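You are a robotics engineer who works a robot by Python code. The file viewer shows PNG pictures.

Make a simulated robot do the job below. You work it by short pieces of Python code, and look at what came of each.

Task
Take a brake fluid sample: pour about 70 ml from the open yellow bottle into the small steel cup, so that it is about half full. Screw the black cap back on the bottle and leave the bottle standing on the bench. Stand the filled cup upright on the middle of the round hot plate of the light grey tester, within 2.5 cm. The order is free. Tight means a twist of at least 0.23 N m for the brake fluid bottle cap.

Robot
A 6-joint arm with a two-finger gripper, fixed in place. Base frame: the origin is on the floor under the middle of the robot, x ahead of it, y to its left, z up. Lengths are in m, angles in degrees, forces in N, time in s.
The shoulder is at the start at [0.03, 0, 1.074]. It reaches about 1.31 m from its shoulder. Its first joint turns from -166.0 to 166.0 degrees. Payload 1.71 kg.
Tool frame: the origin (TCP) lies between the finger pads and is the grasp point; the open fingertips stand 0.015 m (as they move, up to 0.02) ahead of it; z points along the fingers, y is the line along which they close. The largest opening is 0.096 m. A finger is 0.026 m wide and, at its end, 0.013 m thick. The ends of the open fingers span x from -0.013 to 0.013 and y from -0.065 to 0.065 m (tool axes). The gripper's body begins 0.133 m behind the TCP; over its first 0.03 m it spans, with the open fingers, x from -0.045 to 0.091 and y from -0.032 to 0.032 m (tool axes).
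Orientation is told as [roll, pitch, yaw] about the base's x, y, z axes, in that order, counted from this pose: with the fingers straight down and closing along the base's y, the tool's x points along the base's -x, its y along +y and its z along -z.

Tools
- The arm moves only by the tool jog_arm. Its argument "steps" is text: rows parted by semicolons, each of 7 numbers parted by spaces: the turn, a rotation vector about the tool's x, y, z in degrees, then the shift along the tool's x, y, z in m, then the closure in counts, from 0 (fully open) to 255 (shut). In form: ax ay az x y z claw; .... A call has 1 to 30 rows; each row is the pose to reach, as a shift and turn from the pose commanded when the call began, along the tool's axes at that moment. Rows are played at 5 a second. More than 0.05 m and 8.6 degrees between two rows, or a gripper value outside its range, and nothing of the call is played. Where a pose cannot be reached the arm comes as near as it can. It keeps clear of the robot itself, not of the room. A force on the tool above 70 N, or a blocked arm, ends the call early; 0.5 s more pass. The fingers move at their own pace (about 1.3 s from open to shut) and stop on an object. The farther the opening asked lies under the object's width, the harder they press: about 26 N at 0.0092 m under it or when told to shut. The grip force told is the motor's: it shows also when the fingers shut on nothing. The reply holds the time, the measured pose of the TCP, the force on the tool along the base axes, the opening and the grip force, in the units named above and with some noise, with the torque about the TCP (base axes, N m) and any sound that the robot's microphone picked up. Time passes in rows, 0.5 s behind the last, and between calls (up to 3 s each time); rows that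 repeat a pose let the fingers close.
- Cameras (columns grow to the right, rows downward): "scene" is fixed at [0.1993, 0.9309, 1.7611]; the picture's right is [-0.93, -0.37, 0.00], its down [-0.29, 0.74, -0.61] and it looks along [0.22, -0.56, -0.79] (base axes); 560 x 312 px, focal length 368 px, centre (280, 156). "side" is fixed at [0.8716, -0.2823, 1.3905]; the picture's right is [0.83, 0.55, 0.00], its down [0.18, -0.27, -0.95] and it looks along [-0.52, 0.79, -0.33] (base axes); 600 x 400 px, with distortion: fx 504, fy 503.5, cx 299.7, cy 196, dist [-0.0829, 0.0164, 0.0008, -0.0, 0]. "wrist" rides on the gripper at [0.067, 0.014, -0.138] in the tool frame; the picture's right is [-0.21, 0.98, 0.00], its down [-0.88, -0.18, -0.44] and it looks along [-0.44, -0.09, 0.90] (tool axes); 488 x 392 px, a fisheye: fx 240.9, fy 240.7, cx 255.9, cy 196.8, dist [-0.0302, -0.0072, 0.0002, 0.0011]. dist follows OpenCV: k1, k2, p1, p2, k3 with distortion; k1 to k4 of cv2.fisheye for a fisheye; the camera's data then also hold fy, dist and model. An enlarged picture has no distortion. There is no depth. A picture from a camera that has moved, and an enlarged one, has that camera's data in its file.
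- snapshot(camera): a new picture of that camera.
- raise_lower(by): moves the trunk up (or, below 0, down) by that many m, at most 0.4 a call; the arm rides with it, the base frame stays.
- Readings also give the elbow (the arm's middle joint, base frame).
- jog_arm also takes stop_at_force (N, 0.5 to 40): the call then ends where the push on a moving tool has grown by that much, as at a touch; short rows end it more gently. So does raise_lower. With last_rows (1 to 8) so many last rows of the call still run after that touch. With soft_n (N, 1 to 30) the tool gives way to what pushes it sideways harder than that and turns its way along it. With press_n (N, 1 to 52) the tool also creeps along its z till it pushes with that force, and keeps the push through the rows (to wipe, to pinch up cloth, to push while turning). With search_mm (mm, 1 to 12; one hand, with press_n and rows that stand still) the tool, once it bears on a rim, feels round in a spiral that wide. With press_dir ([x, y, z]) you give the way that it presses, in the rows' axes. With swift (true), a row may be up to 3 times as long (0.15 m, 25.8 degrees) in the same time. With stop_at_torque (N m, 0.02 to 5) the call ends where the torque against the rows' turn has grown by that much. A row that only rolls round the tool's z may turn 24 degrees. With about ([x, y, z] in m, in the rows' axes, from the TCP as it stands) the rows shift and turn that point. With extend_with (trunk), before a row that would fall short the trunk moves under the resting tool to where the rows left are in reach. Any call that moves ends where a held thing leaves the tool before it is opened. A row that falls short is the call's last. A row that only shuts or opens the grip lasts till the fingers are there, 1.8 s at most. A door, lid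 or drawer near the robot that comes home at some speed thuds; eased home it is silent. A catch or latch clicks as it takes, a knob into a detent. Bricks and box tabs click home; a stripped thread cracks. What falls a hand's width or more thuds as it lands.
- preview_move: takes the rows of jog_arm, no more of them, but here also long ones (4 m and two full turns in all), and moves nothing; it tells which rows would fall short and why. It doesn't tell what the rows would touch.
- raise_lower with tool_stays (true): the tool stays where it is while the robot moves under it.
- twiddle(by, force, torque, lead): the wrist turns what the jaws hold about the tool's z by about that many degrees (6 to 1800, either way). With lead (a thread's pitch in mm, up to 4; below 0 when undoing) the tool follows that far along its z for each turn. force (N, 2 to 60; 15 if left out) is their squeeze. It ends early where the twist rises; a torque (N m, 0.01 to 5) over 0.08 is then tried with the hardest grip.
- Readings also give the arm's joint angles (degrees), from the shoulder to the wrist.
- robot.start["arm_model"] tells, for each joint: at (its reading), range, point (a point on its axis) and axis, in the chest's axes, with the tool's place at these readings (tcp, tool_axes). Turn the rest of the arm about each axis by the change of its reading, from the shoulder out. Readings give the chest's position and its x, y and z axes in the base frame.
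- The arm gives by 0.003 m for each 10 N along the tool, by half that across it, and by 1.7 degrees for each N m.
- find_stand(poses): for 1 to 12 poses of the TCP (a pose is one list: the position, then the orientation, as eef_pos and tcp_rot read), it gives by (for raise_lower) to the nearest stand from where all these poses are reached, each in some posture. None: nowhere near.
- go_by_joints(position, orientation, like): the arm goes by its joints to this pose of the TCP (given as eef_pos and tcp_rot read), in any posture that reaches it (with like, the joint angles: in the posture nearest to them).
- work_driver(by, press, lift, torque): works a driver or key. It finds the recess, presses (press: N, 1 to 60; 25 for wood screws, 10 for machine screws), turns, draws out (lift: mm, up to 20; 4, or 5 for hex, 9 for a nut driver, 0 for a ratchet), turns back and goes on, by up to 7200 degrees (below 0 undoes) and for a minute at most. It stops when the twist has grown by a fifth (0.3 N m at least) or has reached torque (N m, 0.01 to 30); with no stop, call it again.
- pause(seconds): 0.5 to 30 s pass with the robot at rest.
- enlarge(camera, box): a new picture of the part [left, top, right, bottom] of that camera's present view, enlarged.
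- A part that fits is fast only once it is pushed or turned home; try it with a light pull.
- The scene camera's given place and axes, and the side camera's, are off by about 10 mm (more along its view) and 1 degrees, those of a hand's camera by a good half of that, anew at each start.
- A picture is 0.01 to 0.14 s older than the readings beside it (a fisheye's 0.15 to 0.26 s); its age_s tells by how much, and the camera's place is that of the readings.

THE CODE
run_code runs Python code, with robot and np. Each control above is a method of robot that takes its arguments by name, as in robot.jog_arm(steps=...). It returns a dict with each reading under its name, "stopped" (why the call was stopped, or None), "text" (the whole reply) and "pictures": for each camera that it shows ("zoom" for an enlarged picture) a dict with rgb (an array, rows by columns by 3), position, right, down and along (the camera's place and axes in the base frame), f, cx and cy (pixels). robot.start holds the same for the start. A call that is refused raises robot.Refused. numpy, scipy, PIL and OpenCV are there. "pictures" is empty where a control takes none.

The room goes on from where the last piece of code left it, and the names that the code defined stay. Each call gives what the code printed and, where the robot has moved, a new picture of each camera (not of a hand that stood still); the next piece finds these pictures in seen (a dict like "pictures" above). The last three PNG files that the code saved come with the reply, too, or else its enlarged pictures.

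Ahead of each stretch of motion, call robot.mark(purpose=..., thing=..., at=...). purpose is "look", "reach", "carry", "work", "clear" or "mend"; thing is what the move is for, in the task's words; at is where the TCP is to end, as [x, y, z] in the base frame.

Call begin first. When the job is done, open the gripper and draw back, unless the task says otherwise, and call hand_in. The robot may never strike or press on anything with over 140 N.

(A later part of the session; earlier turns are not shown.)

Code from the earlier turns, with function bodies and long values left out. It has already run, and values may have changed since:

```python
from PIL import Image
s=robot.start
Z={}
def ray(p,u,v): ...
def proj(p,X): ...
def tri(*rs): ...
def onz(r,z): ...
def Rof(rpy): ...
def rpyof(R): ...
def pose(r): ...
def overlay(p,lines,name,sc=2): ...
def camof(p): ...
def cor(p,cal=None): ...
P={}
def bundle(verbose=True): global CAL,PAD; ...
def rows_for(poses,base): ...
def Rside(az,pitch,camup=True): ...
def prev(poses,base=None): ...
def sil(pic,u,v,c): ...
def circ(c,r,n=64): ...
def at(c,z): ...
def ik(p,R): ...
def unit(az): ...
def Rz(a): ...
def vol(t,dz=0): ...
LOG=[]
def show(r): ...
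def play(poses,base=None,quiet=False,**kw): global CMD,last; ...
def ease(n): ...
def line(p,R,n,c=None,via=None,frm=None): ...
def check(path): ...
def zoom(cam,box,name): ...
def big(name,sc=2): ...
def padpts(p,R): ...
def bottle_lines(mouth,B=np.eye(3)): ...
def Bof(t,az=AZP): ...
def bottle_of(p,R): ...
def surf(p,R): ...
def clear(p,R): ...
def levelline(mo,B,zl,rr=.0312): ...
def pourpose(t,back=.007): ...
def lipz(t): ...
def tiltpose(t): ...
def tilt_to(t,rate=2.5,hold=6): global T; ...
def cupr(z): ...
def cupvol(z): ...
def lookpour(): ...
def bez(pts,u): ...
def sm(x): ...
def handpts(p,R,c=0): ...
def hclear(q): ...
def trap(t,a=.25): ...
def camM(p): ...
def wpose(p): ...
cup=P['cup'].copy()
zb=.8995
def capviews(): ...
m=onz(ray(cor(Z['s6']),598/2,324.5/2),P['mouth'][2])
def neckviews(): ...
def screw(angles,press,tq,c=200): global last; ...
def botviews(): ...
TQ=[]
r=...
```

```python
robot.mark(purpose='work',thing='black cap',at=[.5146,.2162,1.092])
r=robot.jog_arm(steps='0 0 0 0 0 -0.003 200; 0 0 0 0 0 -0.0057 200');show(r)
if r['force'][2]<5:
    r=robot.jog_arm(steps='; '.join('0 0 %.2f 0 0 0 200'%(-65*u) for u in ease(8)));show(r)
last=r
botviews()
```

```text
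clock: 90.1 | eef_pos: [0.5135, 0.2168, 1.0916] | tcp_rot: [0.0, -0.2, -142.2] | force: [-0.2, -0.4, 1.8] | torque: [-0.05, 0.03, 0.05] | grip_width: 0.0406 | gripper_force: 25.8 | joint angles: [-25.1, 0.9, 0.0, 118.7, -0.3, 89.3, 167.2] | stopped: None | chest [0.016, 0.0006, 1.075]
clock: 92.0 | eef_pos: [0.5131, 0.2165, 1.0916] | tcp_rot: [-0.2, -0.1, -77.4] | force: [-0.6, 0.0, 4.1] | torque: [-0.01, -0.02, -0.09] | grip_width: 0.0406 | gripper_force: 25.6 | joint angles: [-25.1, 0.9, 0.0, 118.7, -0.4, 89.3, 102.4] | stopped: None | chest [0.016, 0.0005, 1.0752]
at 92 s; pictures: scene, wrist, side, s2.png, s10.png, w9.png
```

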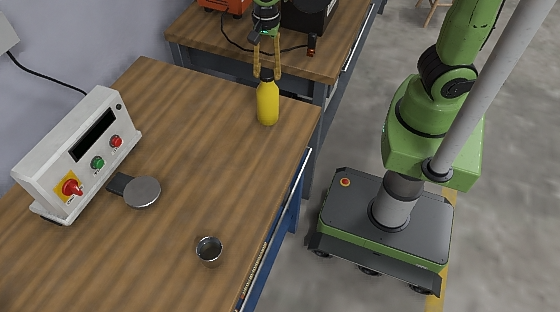

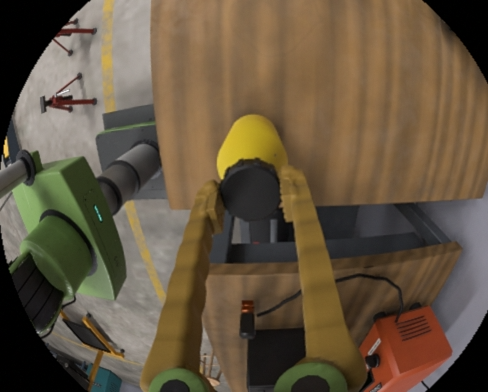

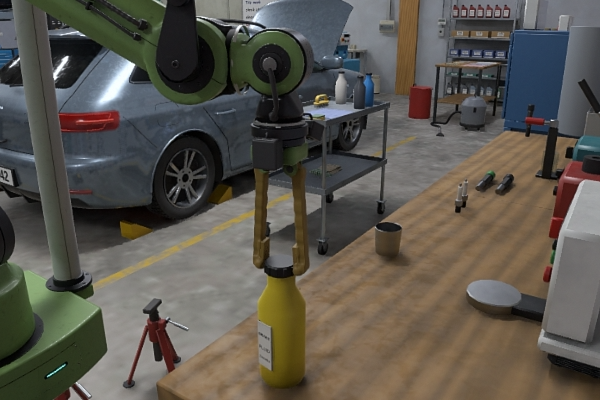

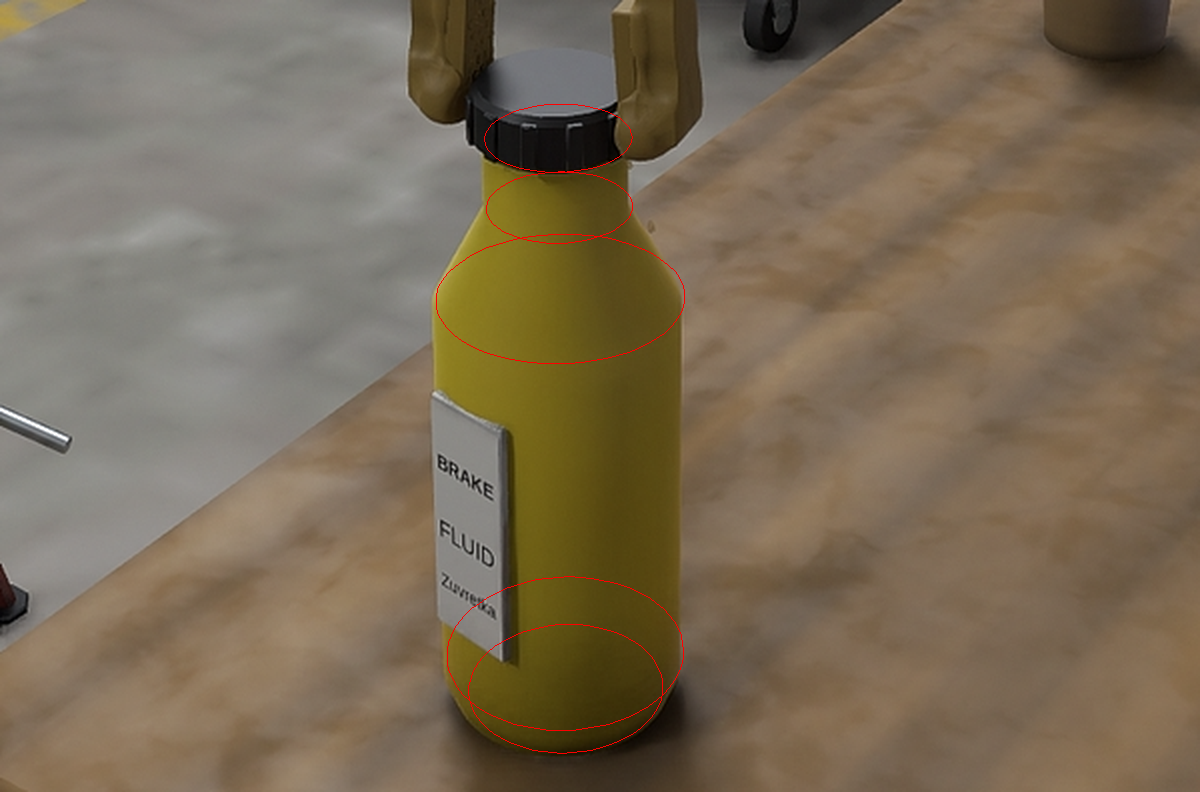

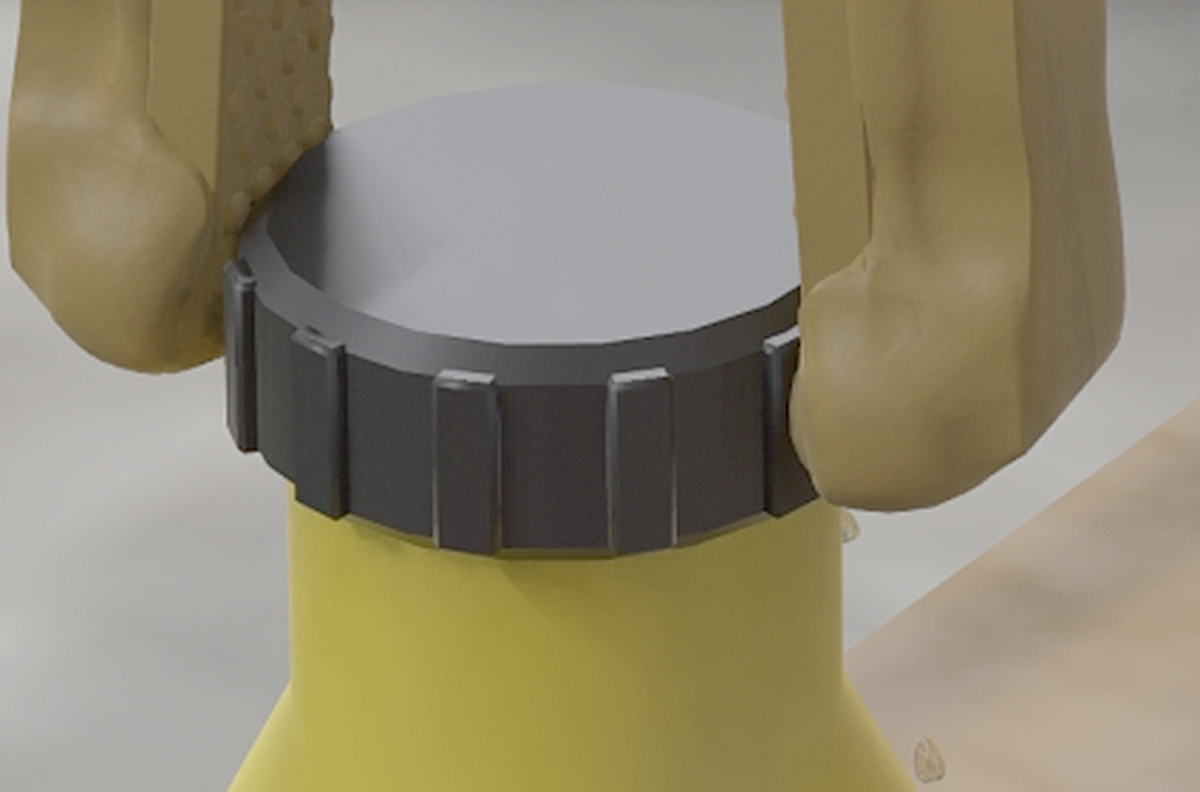

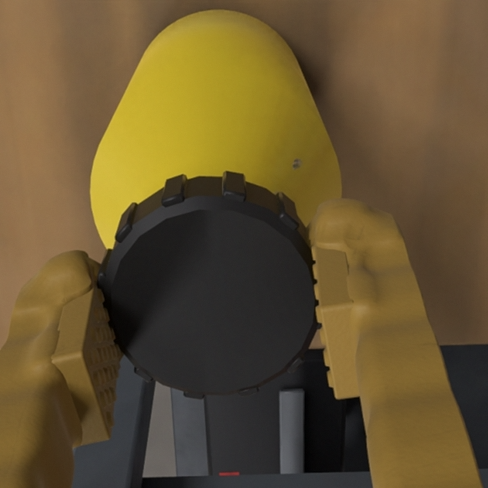

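```python
r=screw([0,0,0,0]+list(2*np.arange(1,11)),32,.38);print(r['stopped'])
r=robot.pause(seconds=.5);print(r['torque'],r['mean force'])
botviews()
```

```text
clock: 96.7
eef_pos: [0.5139, 0.2165, 1.091]
tcp_rot: [0.0, -0.1, -96.1]
force: [-0.3, -1.3, 33.0]
torque: [-0.02, -0.01, 0.38]
grip_width: 0.0406
gripper_force: 26.3
joint angles: [-25.1, 1.0, 0.0, 118.8, -0.4, 89.3, 121.2]
elbow: [0.0371, 0.0042, 1.574]
joints allow a turn about the tool's z of: [50.0, -290.0]
trunk travel left (down, up): [-0.241, 0.149]
chest position: [0.0166, -0.0007, 1.0736]
chest axes: [[0.9999, 0.0, -0.0146], [0.0, 1.0, 0.0004], [0.0146, -0.0004, 0.9999]]
None
[-0.01, -0.03, 0.31] [0.41, -1.07, 33.0]
at 97 s; pictures: scene, wrist, side, s2.png, s10.png, w9.png
```

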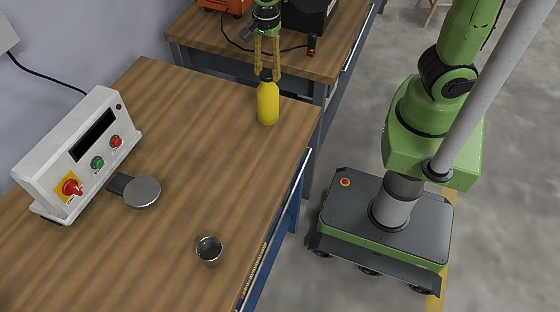

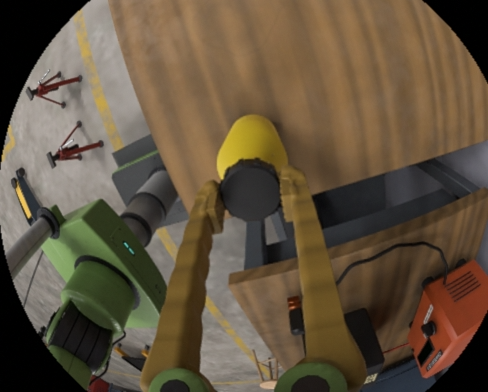

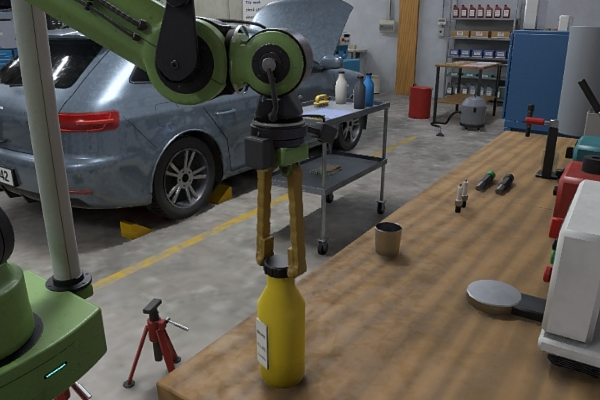

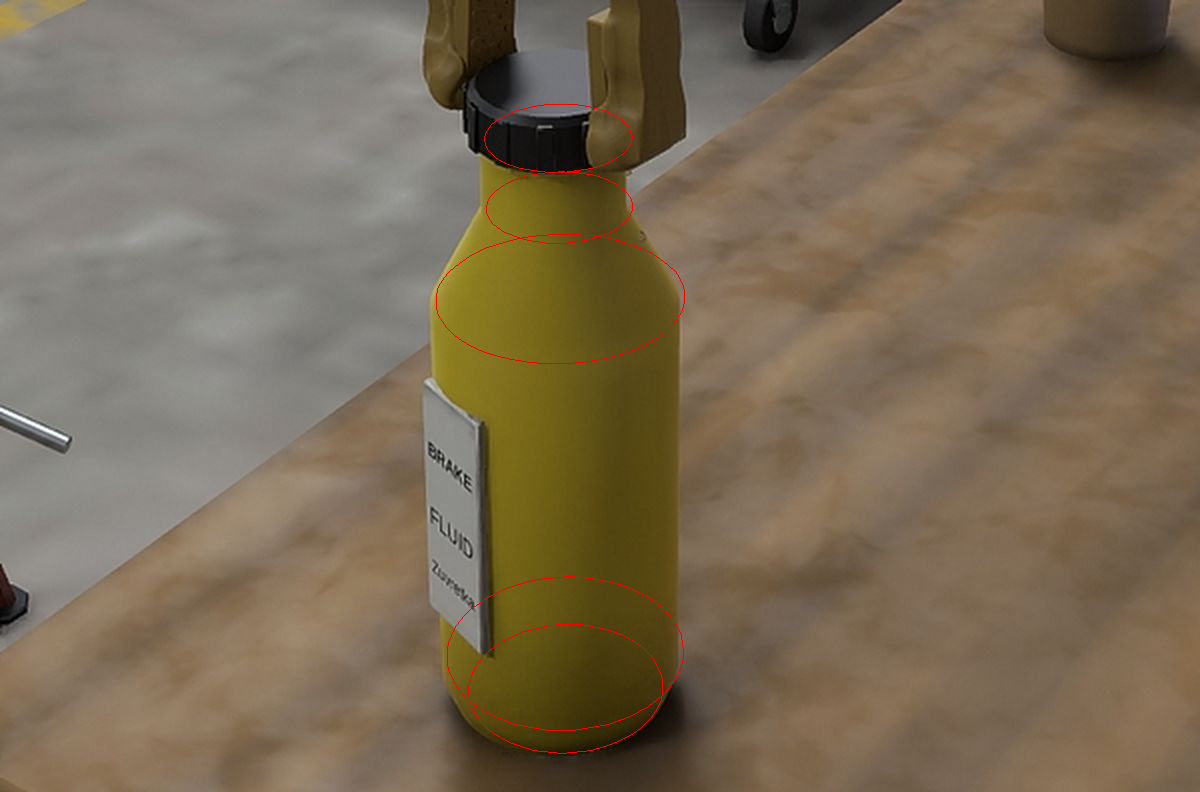

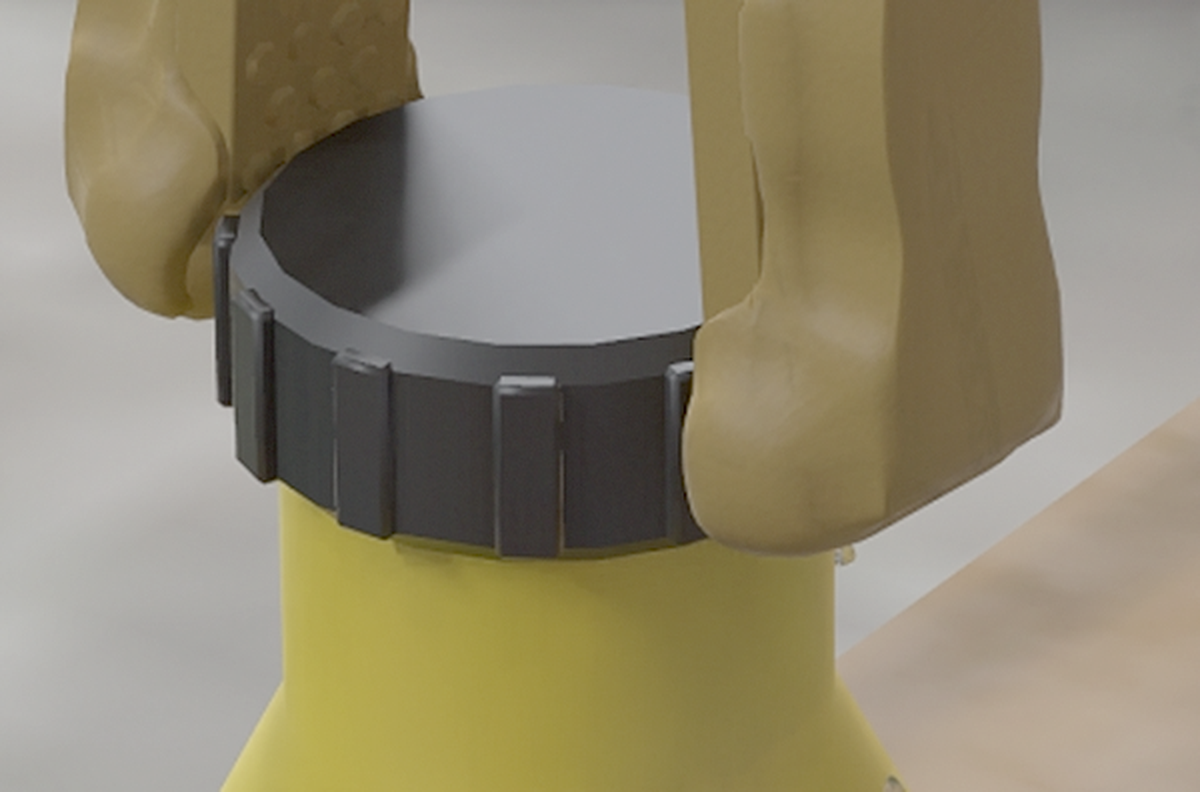

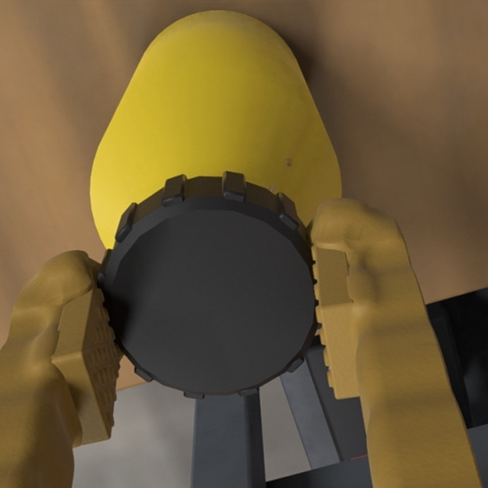

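```python
sc=cor(s['pictures']['scene']);sd=cor(s['pictures']['side'])
print('red',tri(ray(cor(Z['ctester']),213,131),ray(cor(Z['splate']),505,76)))
print('top front corner',tri(ray(sc,118,92),ray(sd,585,183)),'lower front',tri(ray(sc,137,134),ray(sd,543,330)))
print('main switch',tri(ray(sc,79,192),ray(sd,551,228)))
p,R=pose(r)
AZU=-50;Ru=Rside(AZU,90,False)
pug=at(cup,cup[2]-.010);puo=pug+[0,0,.055]
robot.mark(purpose='clear',thing='black cap',at=(p+[0,0,.04]).tolist())
r=robot.jog_arm(steps='0 0 0 0 0 -0.005 200; 0 0 -0.5 0 0 -0.0095 200; 0 0 -0.5 0 0 -0.0097 80');show(r)
p,R=pose(r);CMD=[p,R,80]
path=line(puo,Ru,22,c=10,via=[p+[0,0,.085],p+[-.01,.08,.06],puo+[0,-.02,.12]])
mm=m.copy();m=m+[0,0,.017]
for q in path[:12]+path[12::2]: print(q[0],hclear(q))
m=mm
check(path)
```

```text
red (array([0.8064, 0.5364, 1.0108]), [0.004666398413081741, 0.004666398413081966])
top front corner (array([0.8155, 0.4857, 1.1613]), [0.028500011316607003, 0.028500011316606837]) lower front (array([0.8211, 0.4594, 0.9526]), [3.489618035400913e-06, 3.489618035232845e-06])
main switch (array([0.7851, 0.7031, 1.0265]), [4.646097961380289e-05, 4.646097961397871e-05])
clock: 98.4 | eef_pos: [0.5148, 0.2172, 1.0902] | tcp_rot: [-0.2, -0.1, -96.5] | force: [0.0, -0.6, -0.6] | torque: [0.01, 0.02, -0.01] | grip_width: 0.0662 | gripper_force: 0.1 | joint angles: [-25.0, 1.1, 0.0, 118.9, -0.3, 89.4, 121.5] | stopped: None | chest [0.0162, -0.0009, 1.075]
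[0.5148 0.2172 1.0919] [0.1742 0.     0.43   0.2637]
[0.5148 0.2174 1.0968] [0.1791 0.0004 0.4328 0.267 ]
[0.5147 0.2183 1.1043] [0.1866 0.0006 0.4369 0.2717]
[0.5144 0.2206 1.1132] [0.1955 0.0089 0.4409 0.2767]
[0.5138 0.2257 1.1226] [0.2049 0.0183 0.4434 0.2805]
[0.5126 0.2351 1.1313] [0.2136 0.0269 0.4426 0.2808]
[0.5108 0.2505 1.1382] [0.2205 0.0346 0.4325 0.2763]
[0.508  0.2734 1.1426] [0.225  0.0455 0.414  0.2662]
[0.5043 0.3046 1.1441] [0.2264 0.0635 0.3843 0.2505]
[0.4996 0.344  1.1422] [0.2246 0.0922 0.3463 0.2309]
[0.4941 0.3906 1.1372] [0.2196 0.131  0.3011 0.2113]
[0.4882 0.442  1.129 ] [0.2114 0.1766 0.252  0.1958]
[0.482  0.4948 1.1179] [0.2003 0.2235 0.203  0.1842]
[0.4712 0.5905 1.0889] [0.1713 0.2987 0.1224 0.1696]
[0.4641 0.6552 1.0553] [0.1378 0.3492 0.0779 0.1744]
[0.4612 0.6844 1.0251] [0.1076 0.3722 0.0491 0.1755]
[0.4607 0.6917 1.0069] [0.0894 0.3773 0.0337 0.1714]
max step 0.05431039511704935 3.3088685422192383
[-58.   2.   0. 113.  -0.  90. 108.] [-24.  38.   0. 120.   0.  90. 120.]
every row is in reach
at 98 s; pictures: scene, wrist, side
```

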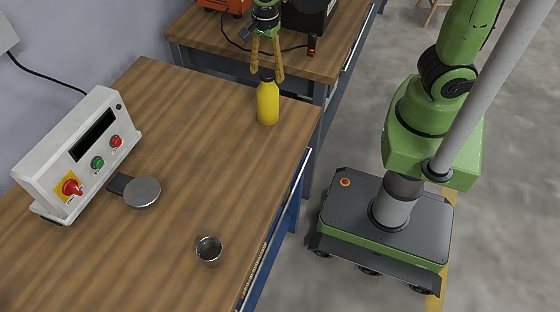

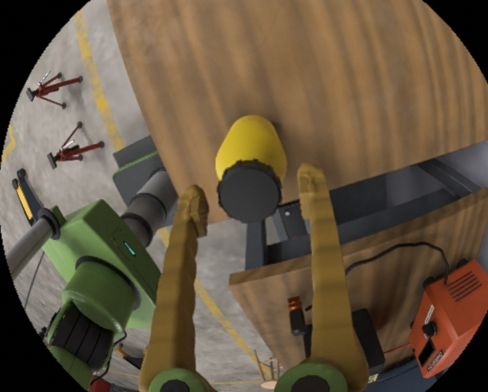

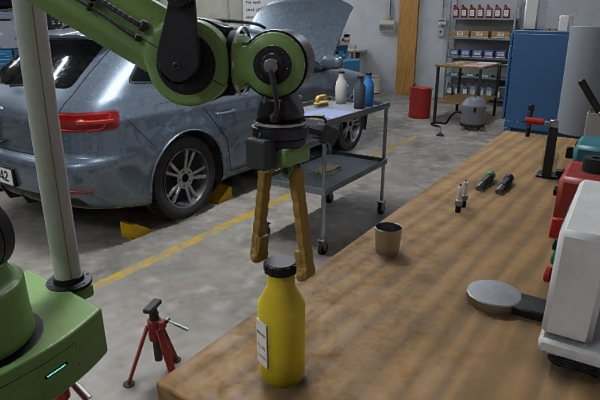

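```python
path=line(puo,Ru,25,c=10,via=[p+[0,0,.085],p+[-.01,.08,.06],puo+[0,-.02,.12]])
if check(path):
    robot.mark(purpose='reach',thing='small steel cup',at=pug.tolist())
    r=play(path)
def cupviews():
    for cam,box,nm in (('wrist',[175,105,335,265],'w11'),('side',[343,190,433,265],'s11')):
        zoom(cam,box,nm)
    p,R=wpose(Z['w11']);print('tcp',p,rpyof(R),'cup in tool',R.T@(cup-p))
    for nm in ('w11','s11'): overlay(cor(Z[nm]),[circ(cup,.03),[cup],[p]],nm)
    return p,R
p4,R4=cupviews()
zoom('side',[220,245,360,395],'s2');
```

```text
max step 0.047768873904416025 2.9198020015478465
[-58.   2.   0. 112.  -0.  90. 108.] [-24.  38.   0. 120.   0.  90. 120.]
every row is in reach
clock: 103.8 | eef_pos: [0.4606, 0.692, 1.0046] | tcp_rot: [-0.2, 0.0, -50.5] | force: [0.2, -1.0, 0.0] | torque: [0.02, 0.05, 0.0] | grip_width: 0.0916 | gripper_force: 0.2 | joint angles: [-59.3, 36.4, 0.0, 117.4, -0.8, 89.8, 109.8] | stopped: None | chest [0.0162, -0.0009, 1.075]
meas-cmd [-0.0001 -0.0002  0.0001] [-0.1279  0.1538 -0.5   ]
tcp [0.46   0.6921 1.0035] [ -0.1678  -0.1137 -50.4397] cup in tool [-0.0003  0.0007  0.044 ]
at 104 s; pictures: scene, wrist, side, w11.png, s11.png, s2.png
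```

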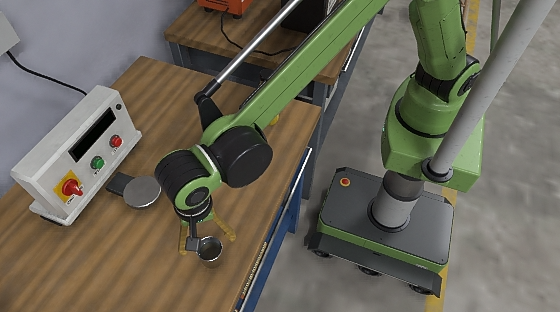

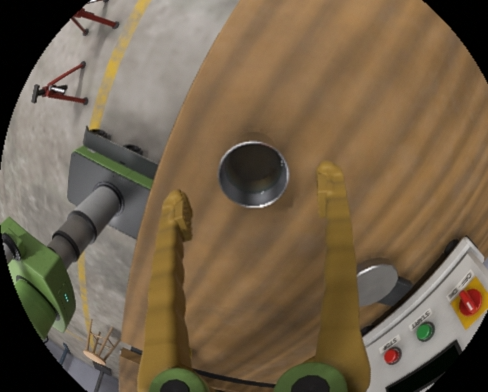

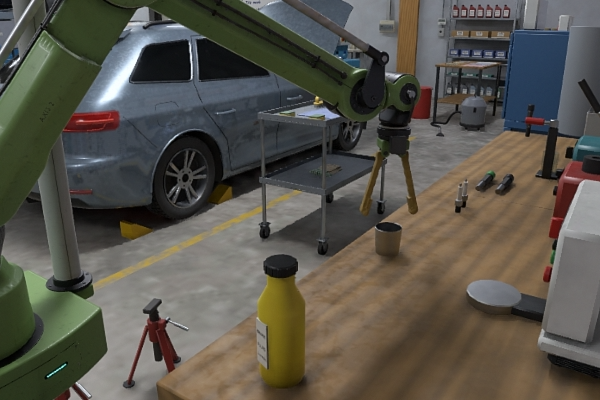

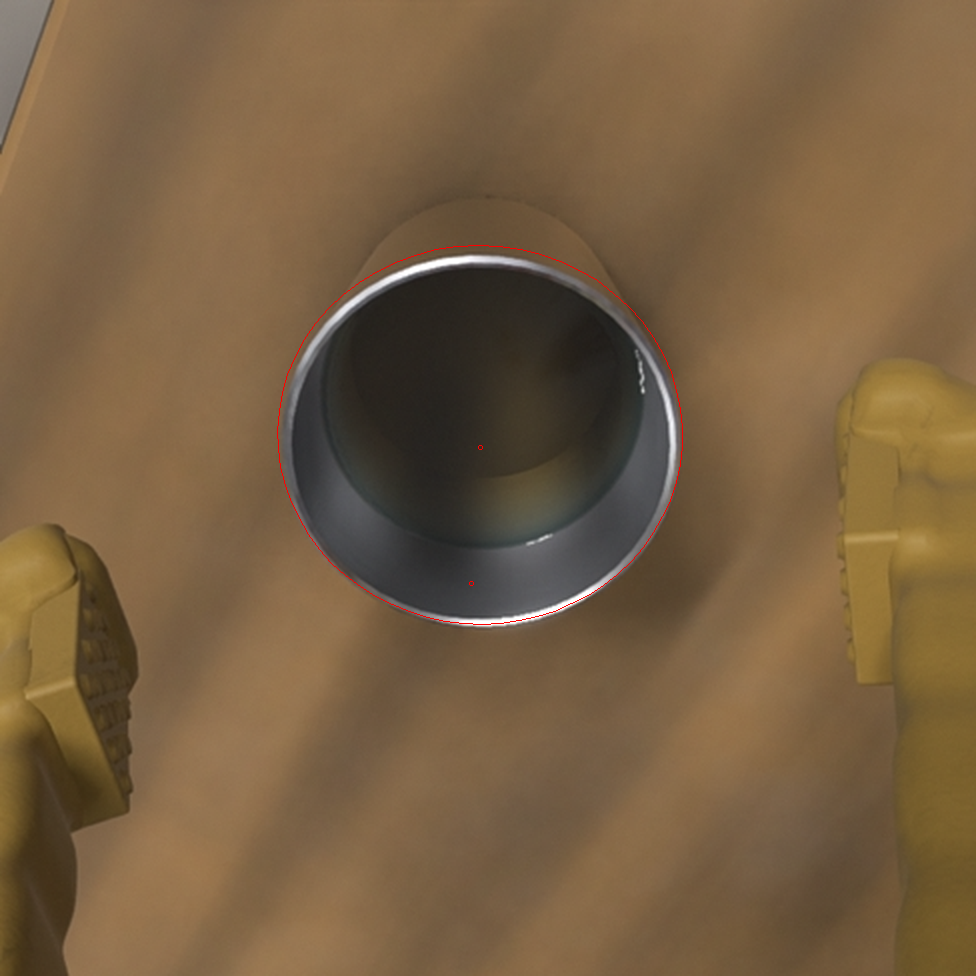

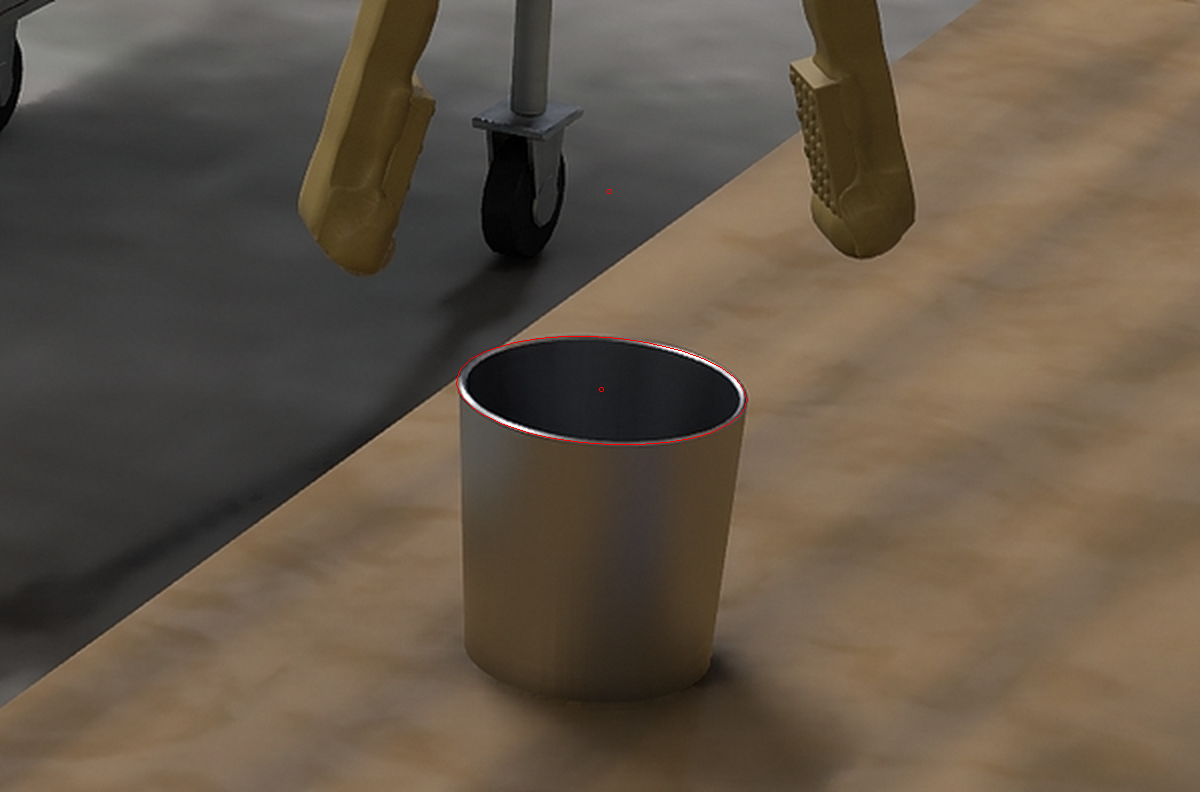

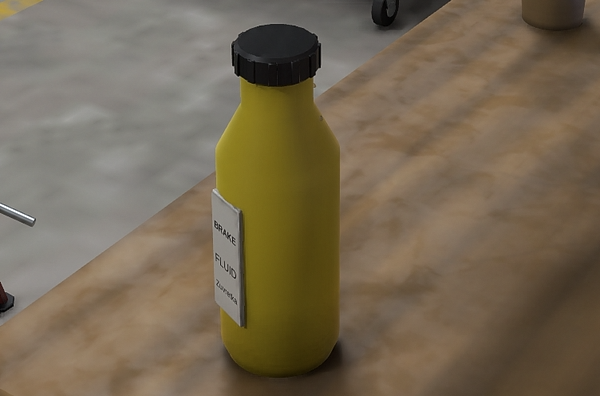

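```python
pug2=pug+[.0008,-.0006,0]
r=play(line(pug2,Ru,8,c=40)+[(pug2,Ru,c) for c in (65,90,115,145)])
p4,R4=cupviews()
```

```text
clock: 107.2 | eef_pos: [0.4611, 0.6917, 0.9486] | tcp_rot: [-0.1, 0.1, -50.1] | force: [0.5, 0.4, -0.9] | mean force: [0.17, 0.06, -0.06] | torque: [0.03, 0.0, 0.0] | grip_width: 0.063 | gripper_force: 23.5 | joint angles: [-59.2, 39.5, 0.0, 122.8, -0.7, 89.6, 109.2] | stopped: None | chest [0.0162, -0.0008, 1.075]
meas-cmd [-0.0004  0.0001 -0.0009] [ 0.0124  0.1409 -0.0999]
tcp [0.4609 0.6908 0.95  ] [ -0.0861   0.1178 -50.0553] cup in tool [ 0.0012  0.0007 -0.0095]
at 107 s; pictures: scene, wrist, side, w11.png, s11.png
```

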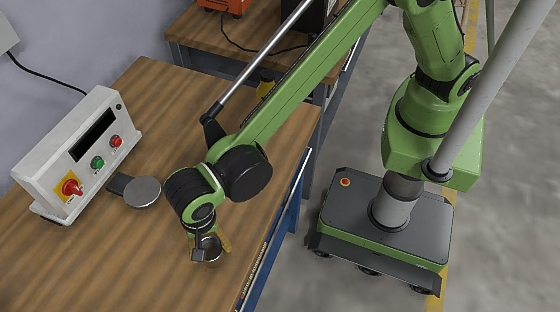

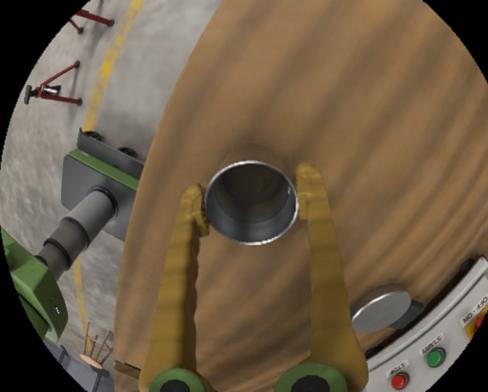

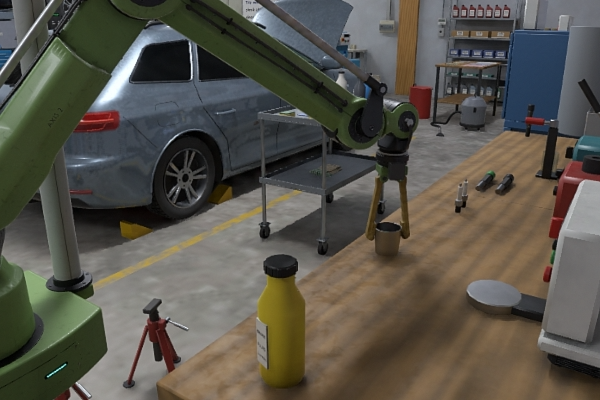

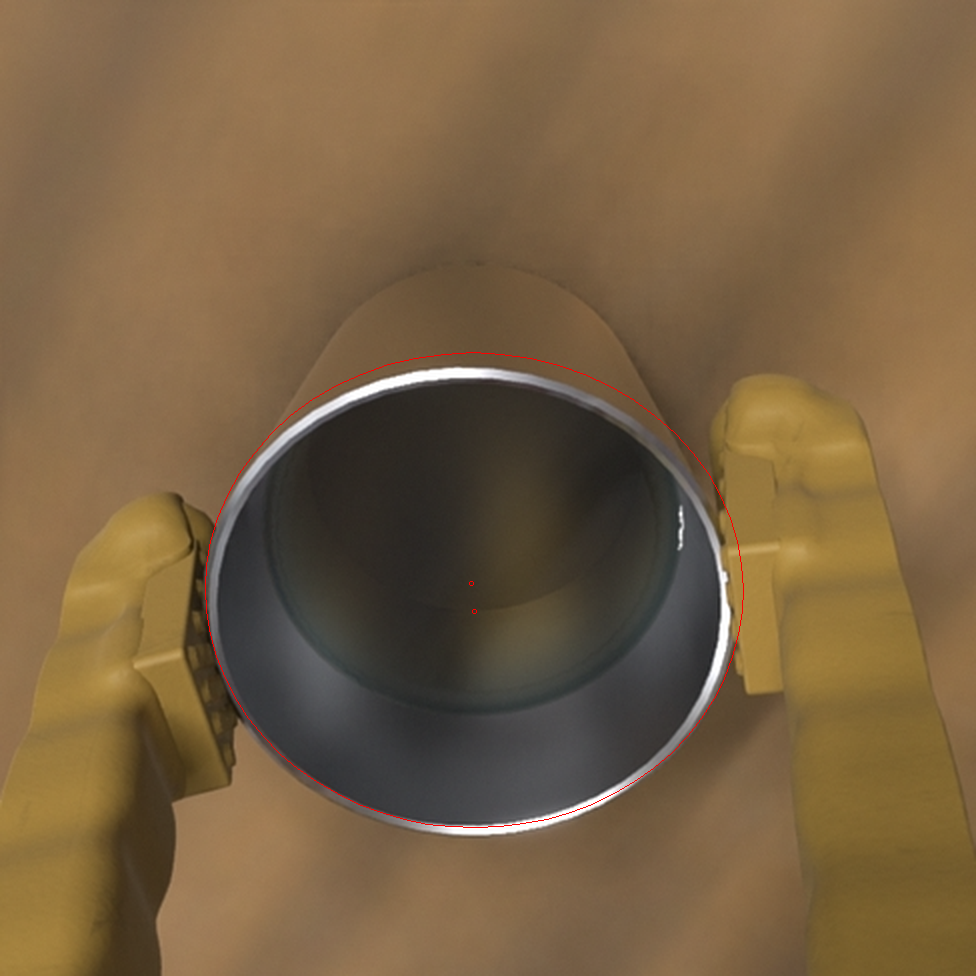

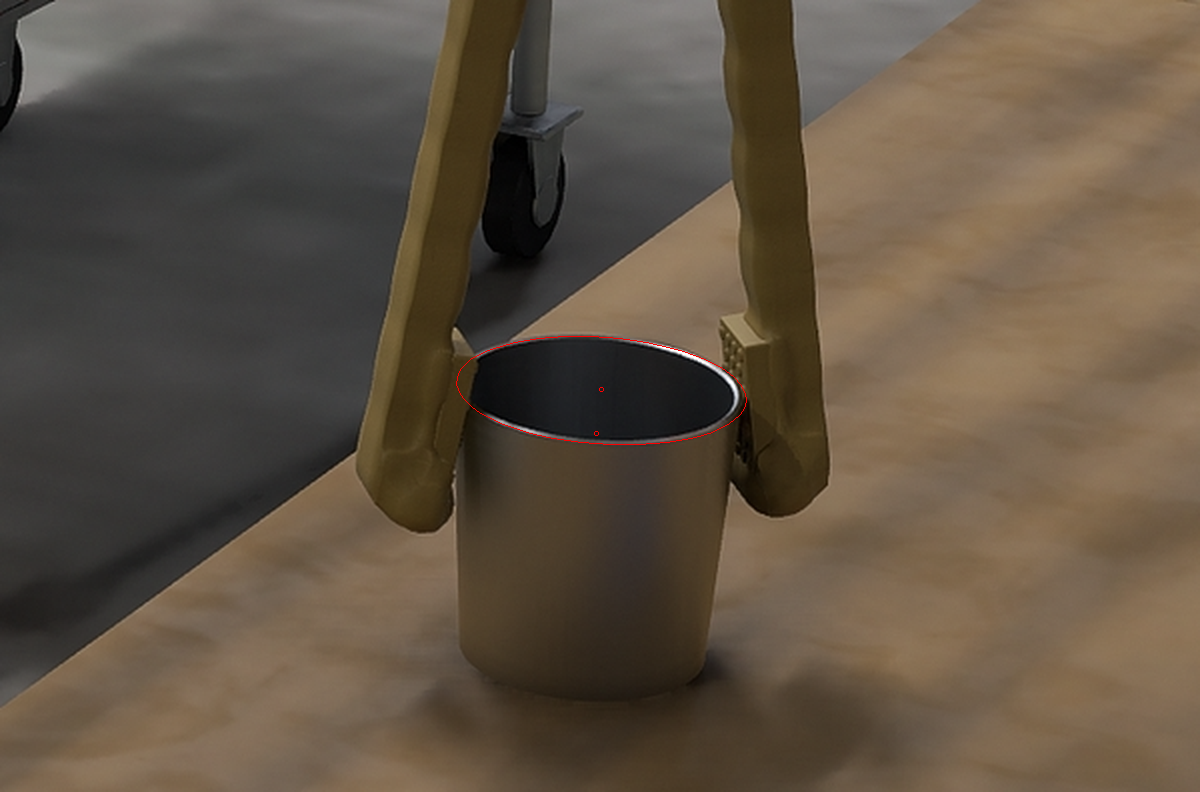

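```python
pl=P['plate'].copy()
pset=at(pl,pug2[2]+pl[2]-zb);pe=pset+[0,0,.007]
path=line(pe,Ru,22,via=[CMD[0]+[0,0,.075],pe+[0,0,.045]])
for q in path[::3]: print(q[0],np.linalg.norm(q[0][:2]-pl[:2]),q[0][2]-pset[2])
def plateviews():
    for cam,box,nm in (('wrist',[160,95,350,285],'w12'),('side',[440,225,560,325],'s12'),('scene',[100,150,180,220],'c12')):
        zoom(cam,box,nm);overlay(cor(Z[nm]),[circ(pl,.047),circ(pl,.0255),circ(pl+[0,0,.06],.03)],nm)
if check(path):
    robot.mark(purpose='carry',thing='small steel cup',at=pset.tolist())
    r=play(path);plateviews()
```

```text
[0.4615 0.6916 0.9506] 0.27206648386450044 -0.018161072851460514
[0.4661 0.69   0.9659] 0.2672171294973564 -0.0029098257172344155
[0.4959 0.6795 0.9892] 0.23562082905999918 0.020376095160091867
[0.5627 0.6561 1.0055] 0.16488928453541146 0.03671896800114505
[0.6427 0.628  1.0066] 0.0800729423887733 0.037770415536903634
[0.6979 0.6086 0.9952] 0.021511919882273287 0.026414914978174053
[0.7167 0.602  0.9816] 0.0016162782727366706 0.01284343645696695
[0.7182 0.6014 0.9758] 0.0 0.007000000000000006
max step 0.028924116169055072 5.6170009212346945e-15
[-58.  39.   0. 110.  -0.  90.  91.] [-41.  50.   0. 123.   0.  90. 108.]
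every row is in reach
clock: 111.8 | eef_pos: [0.7187, 0.5998, 0.9778] | tcp_rot: [-0.1, 0.1, -50.1] | force: [-0.3, 0.4, -2.0] | torque: [0.0, -0.04, 0.0] | grip_width: 0.063 | gripper_force: 22.7 | joint angles: [-41.9, 47.9, 0.0, 111.4, -0.5, 89.4, 92.0] | stopped: None | chest [0.0164, -0.0008, 1.075]
meas-cmd [ 0.0005 -0.0016  0.002 ] [ 0.0124  0.1409 -0.0999]
at 112 s; pictures: scene, wrist, side, w12.png, s12.png, c12.png
```

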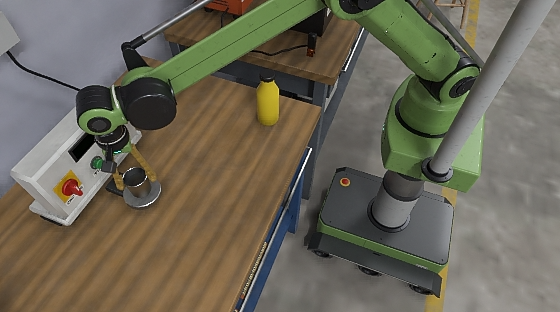

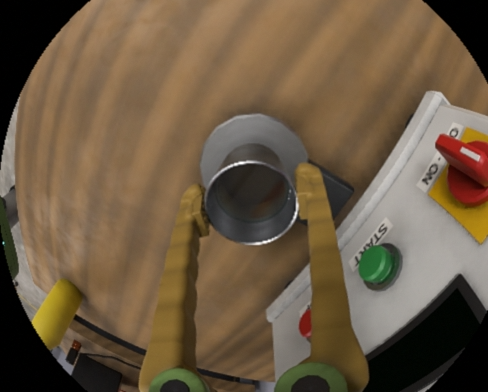

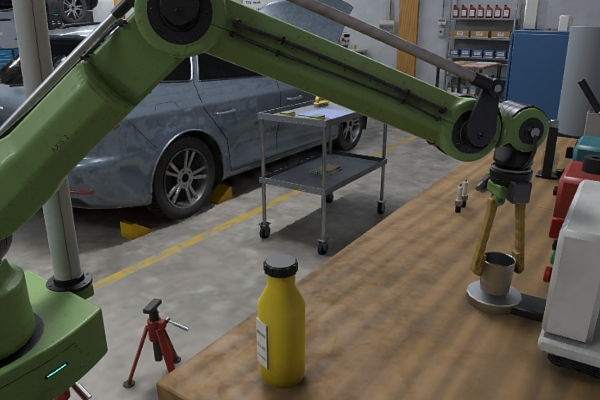

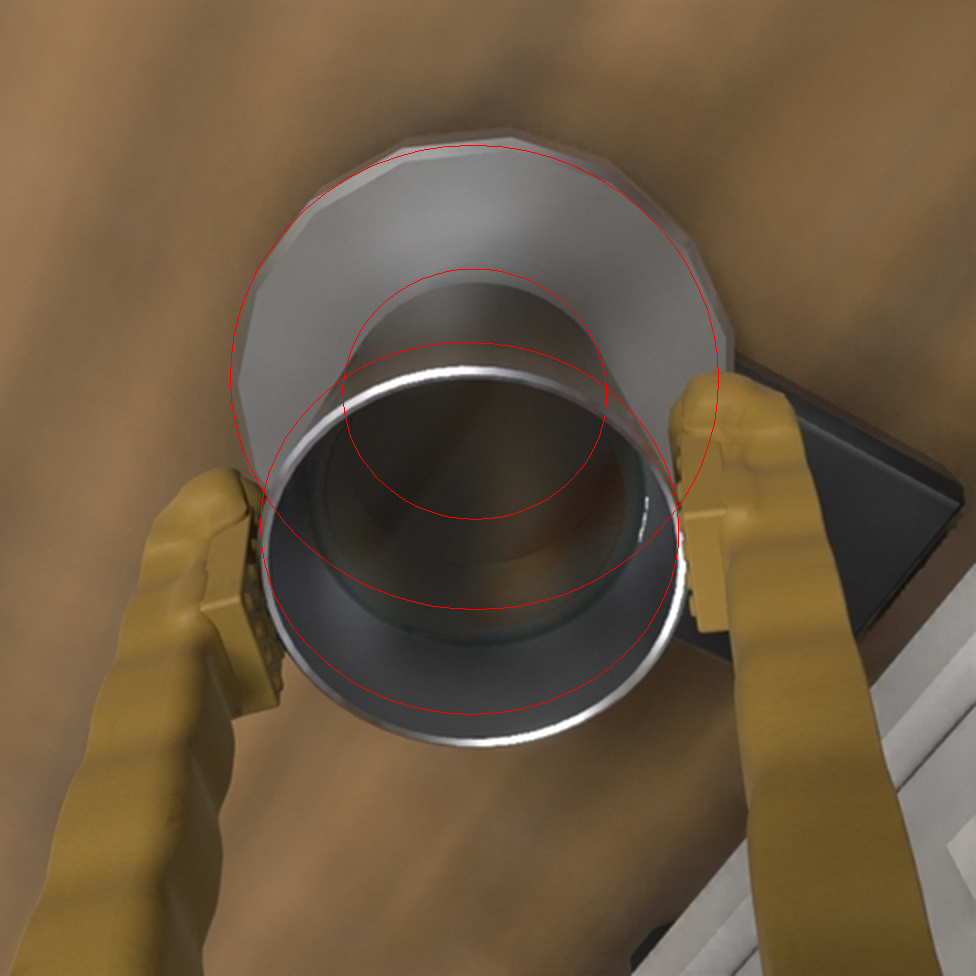

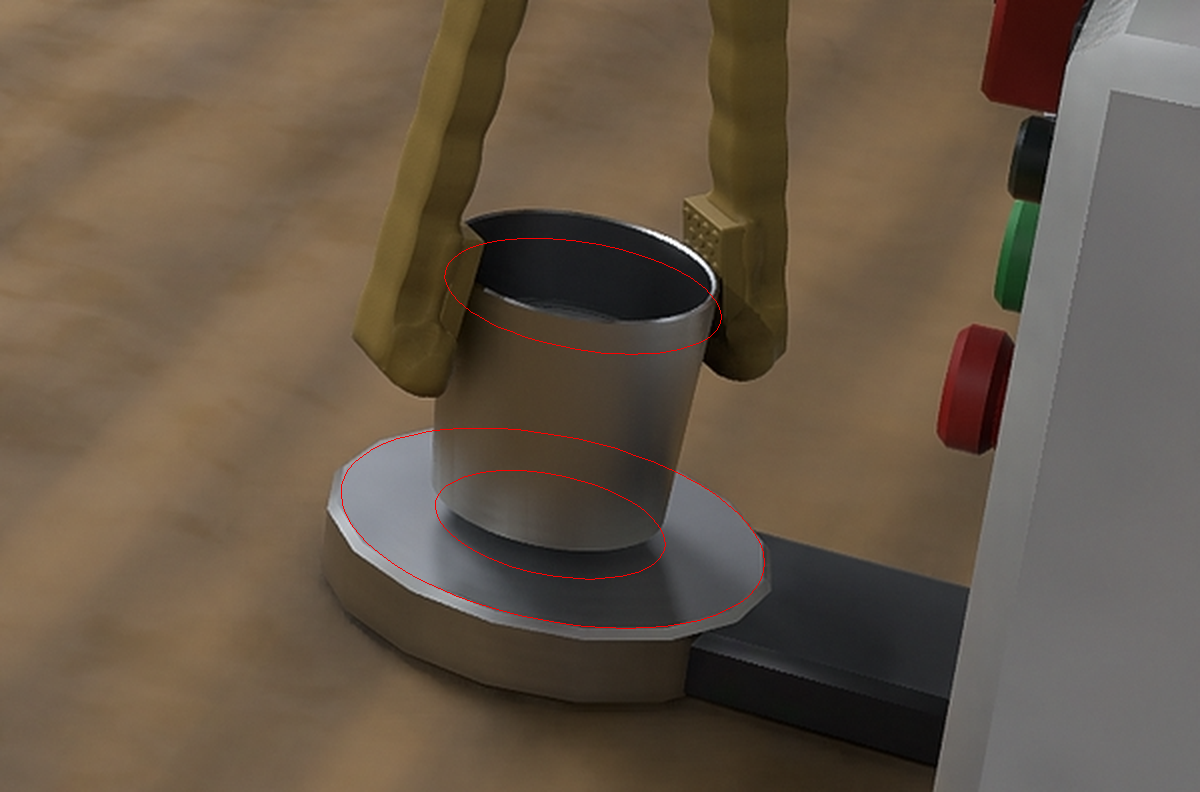

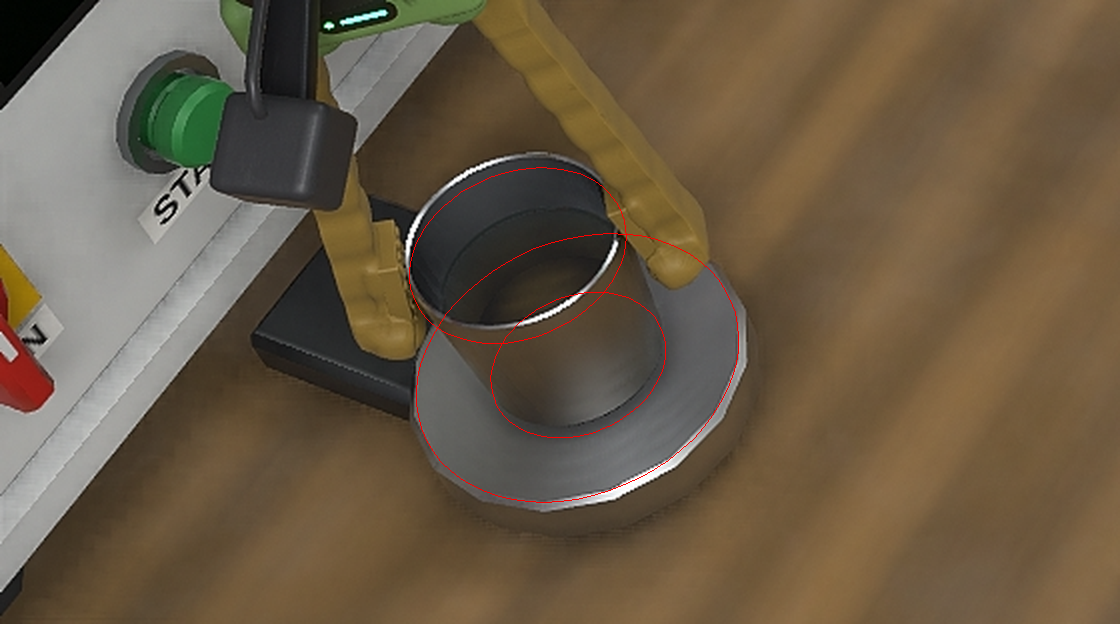

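```python
r=play(line(pset+[.0003,.0005,-.004],Ru,7),stop_at_force=2.5)
plateviews()
```

```text
clock: 113.5 | eef_pos: [0.7181, 0.6009, 0.9696] | tcp_rot: [-0.1, 0.1, -50.1] | force: [-0.4, 0.4, 0.3] | torque: [0.0, -0.04, 0.02] | grip_width: 0.063 | gripper_force: 22.8 | joint angles: [-41.9, 48.2, 0.0, 112.1, -0.5, 89.4, 92.0] | stopped: stopped in row 6: the force on the tool changed by as much as was asked; the commanded pose now lies on the row's line, as far along as the tool got | chest [0.0163, -0.0009, 1.075]
meas-cmd [-0.0004 -0.001   0.0048] [ 0.0124  0.1409 -0.0999]
at 113 s; pictures: scene, wrist, side, w12.png, s12.png, c12.png
```

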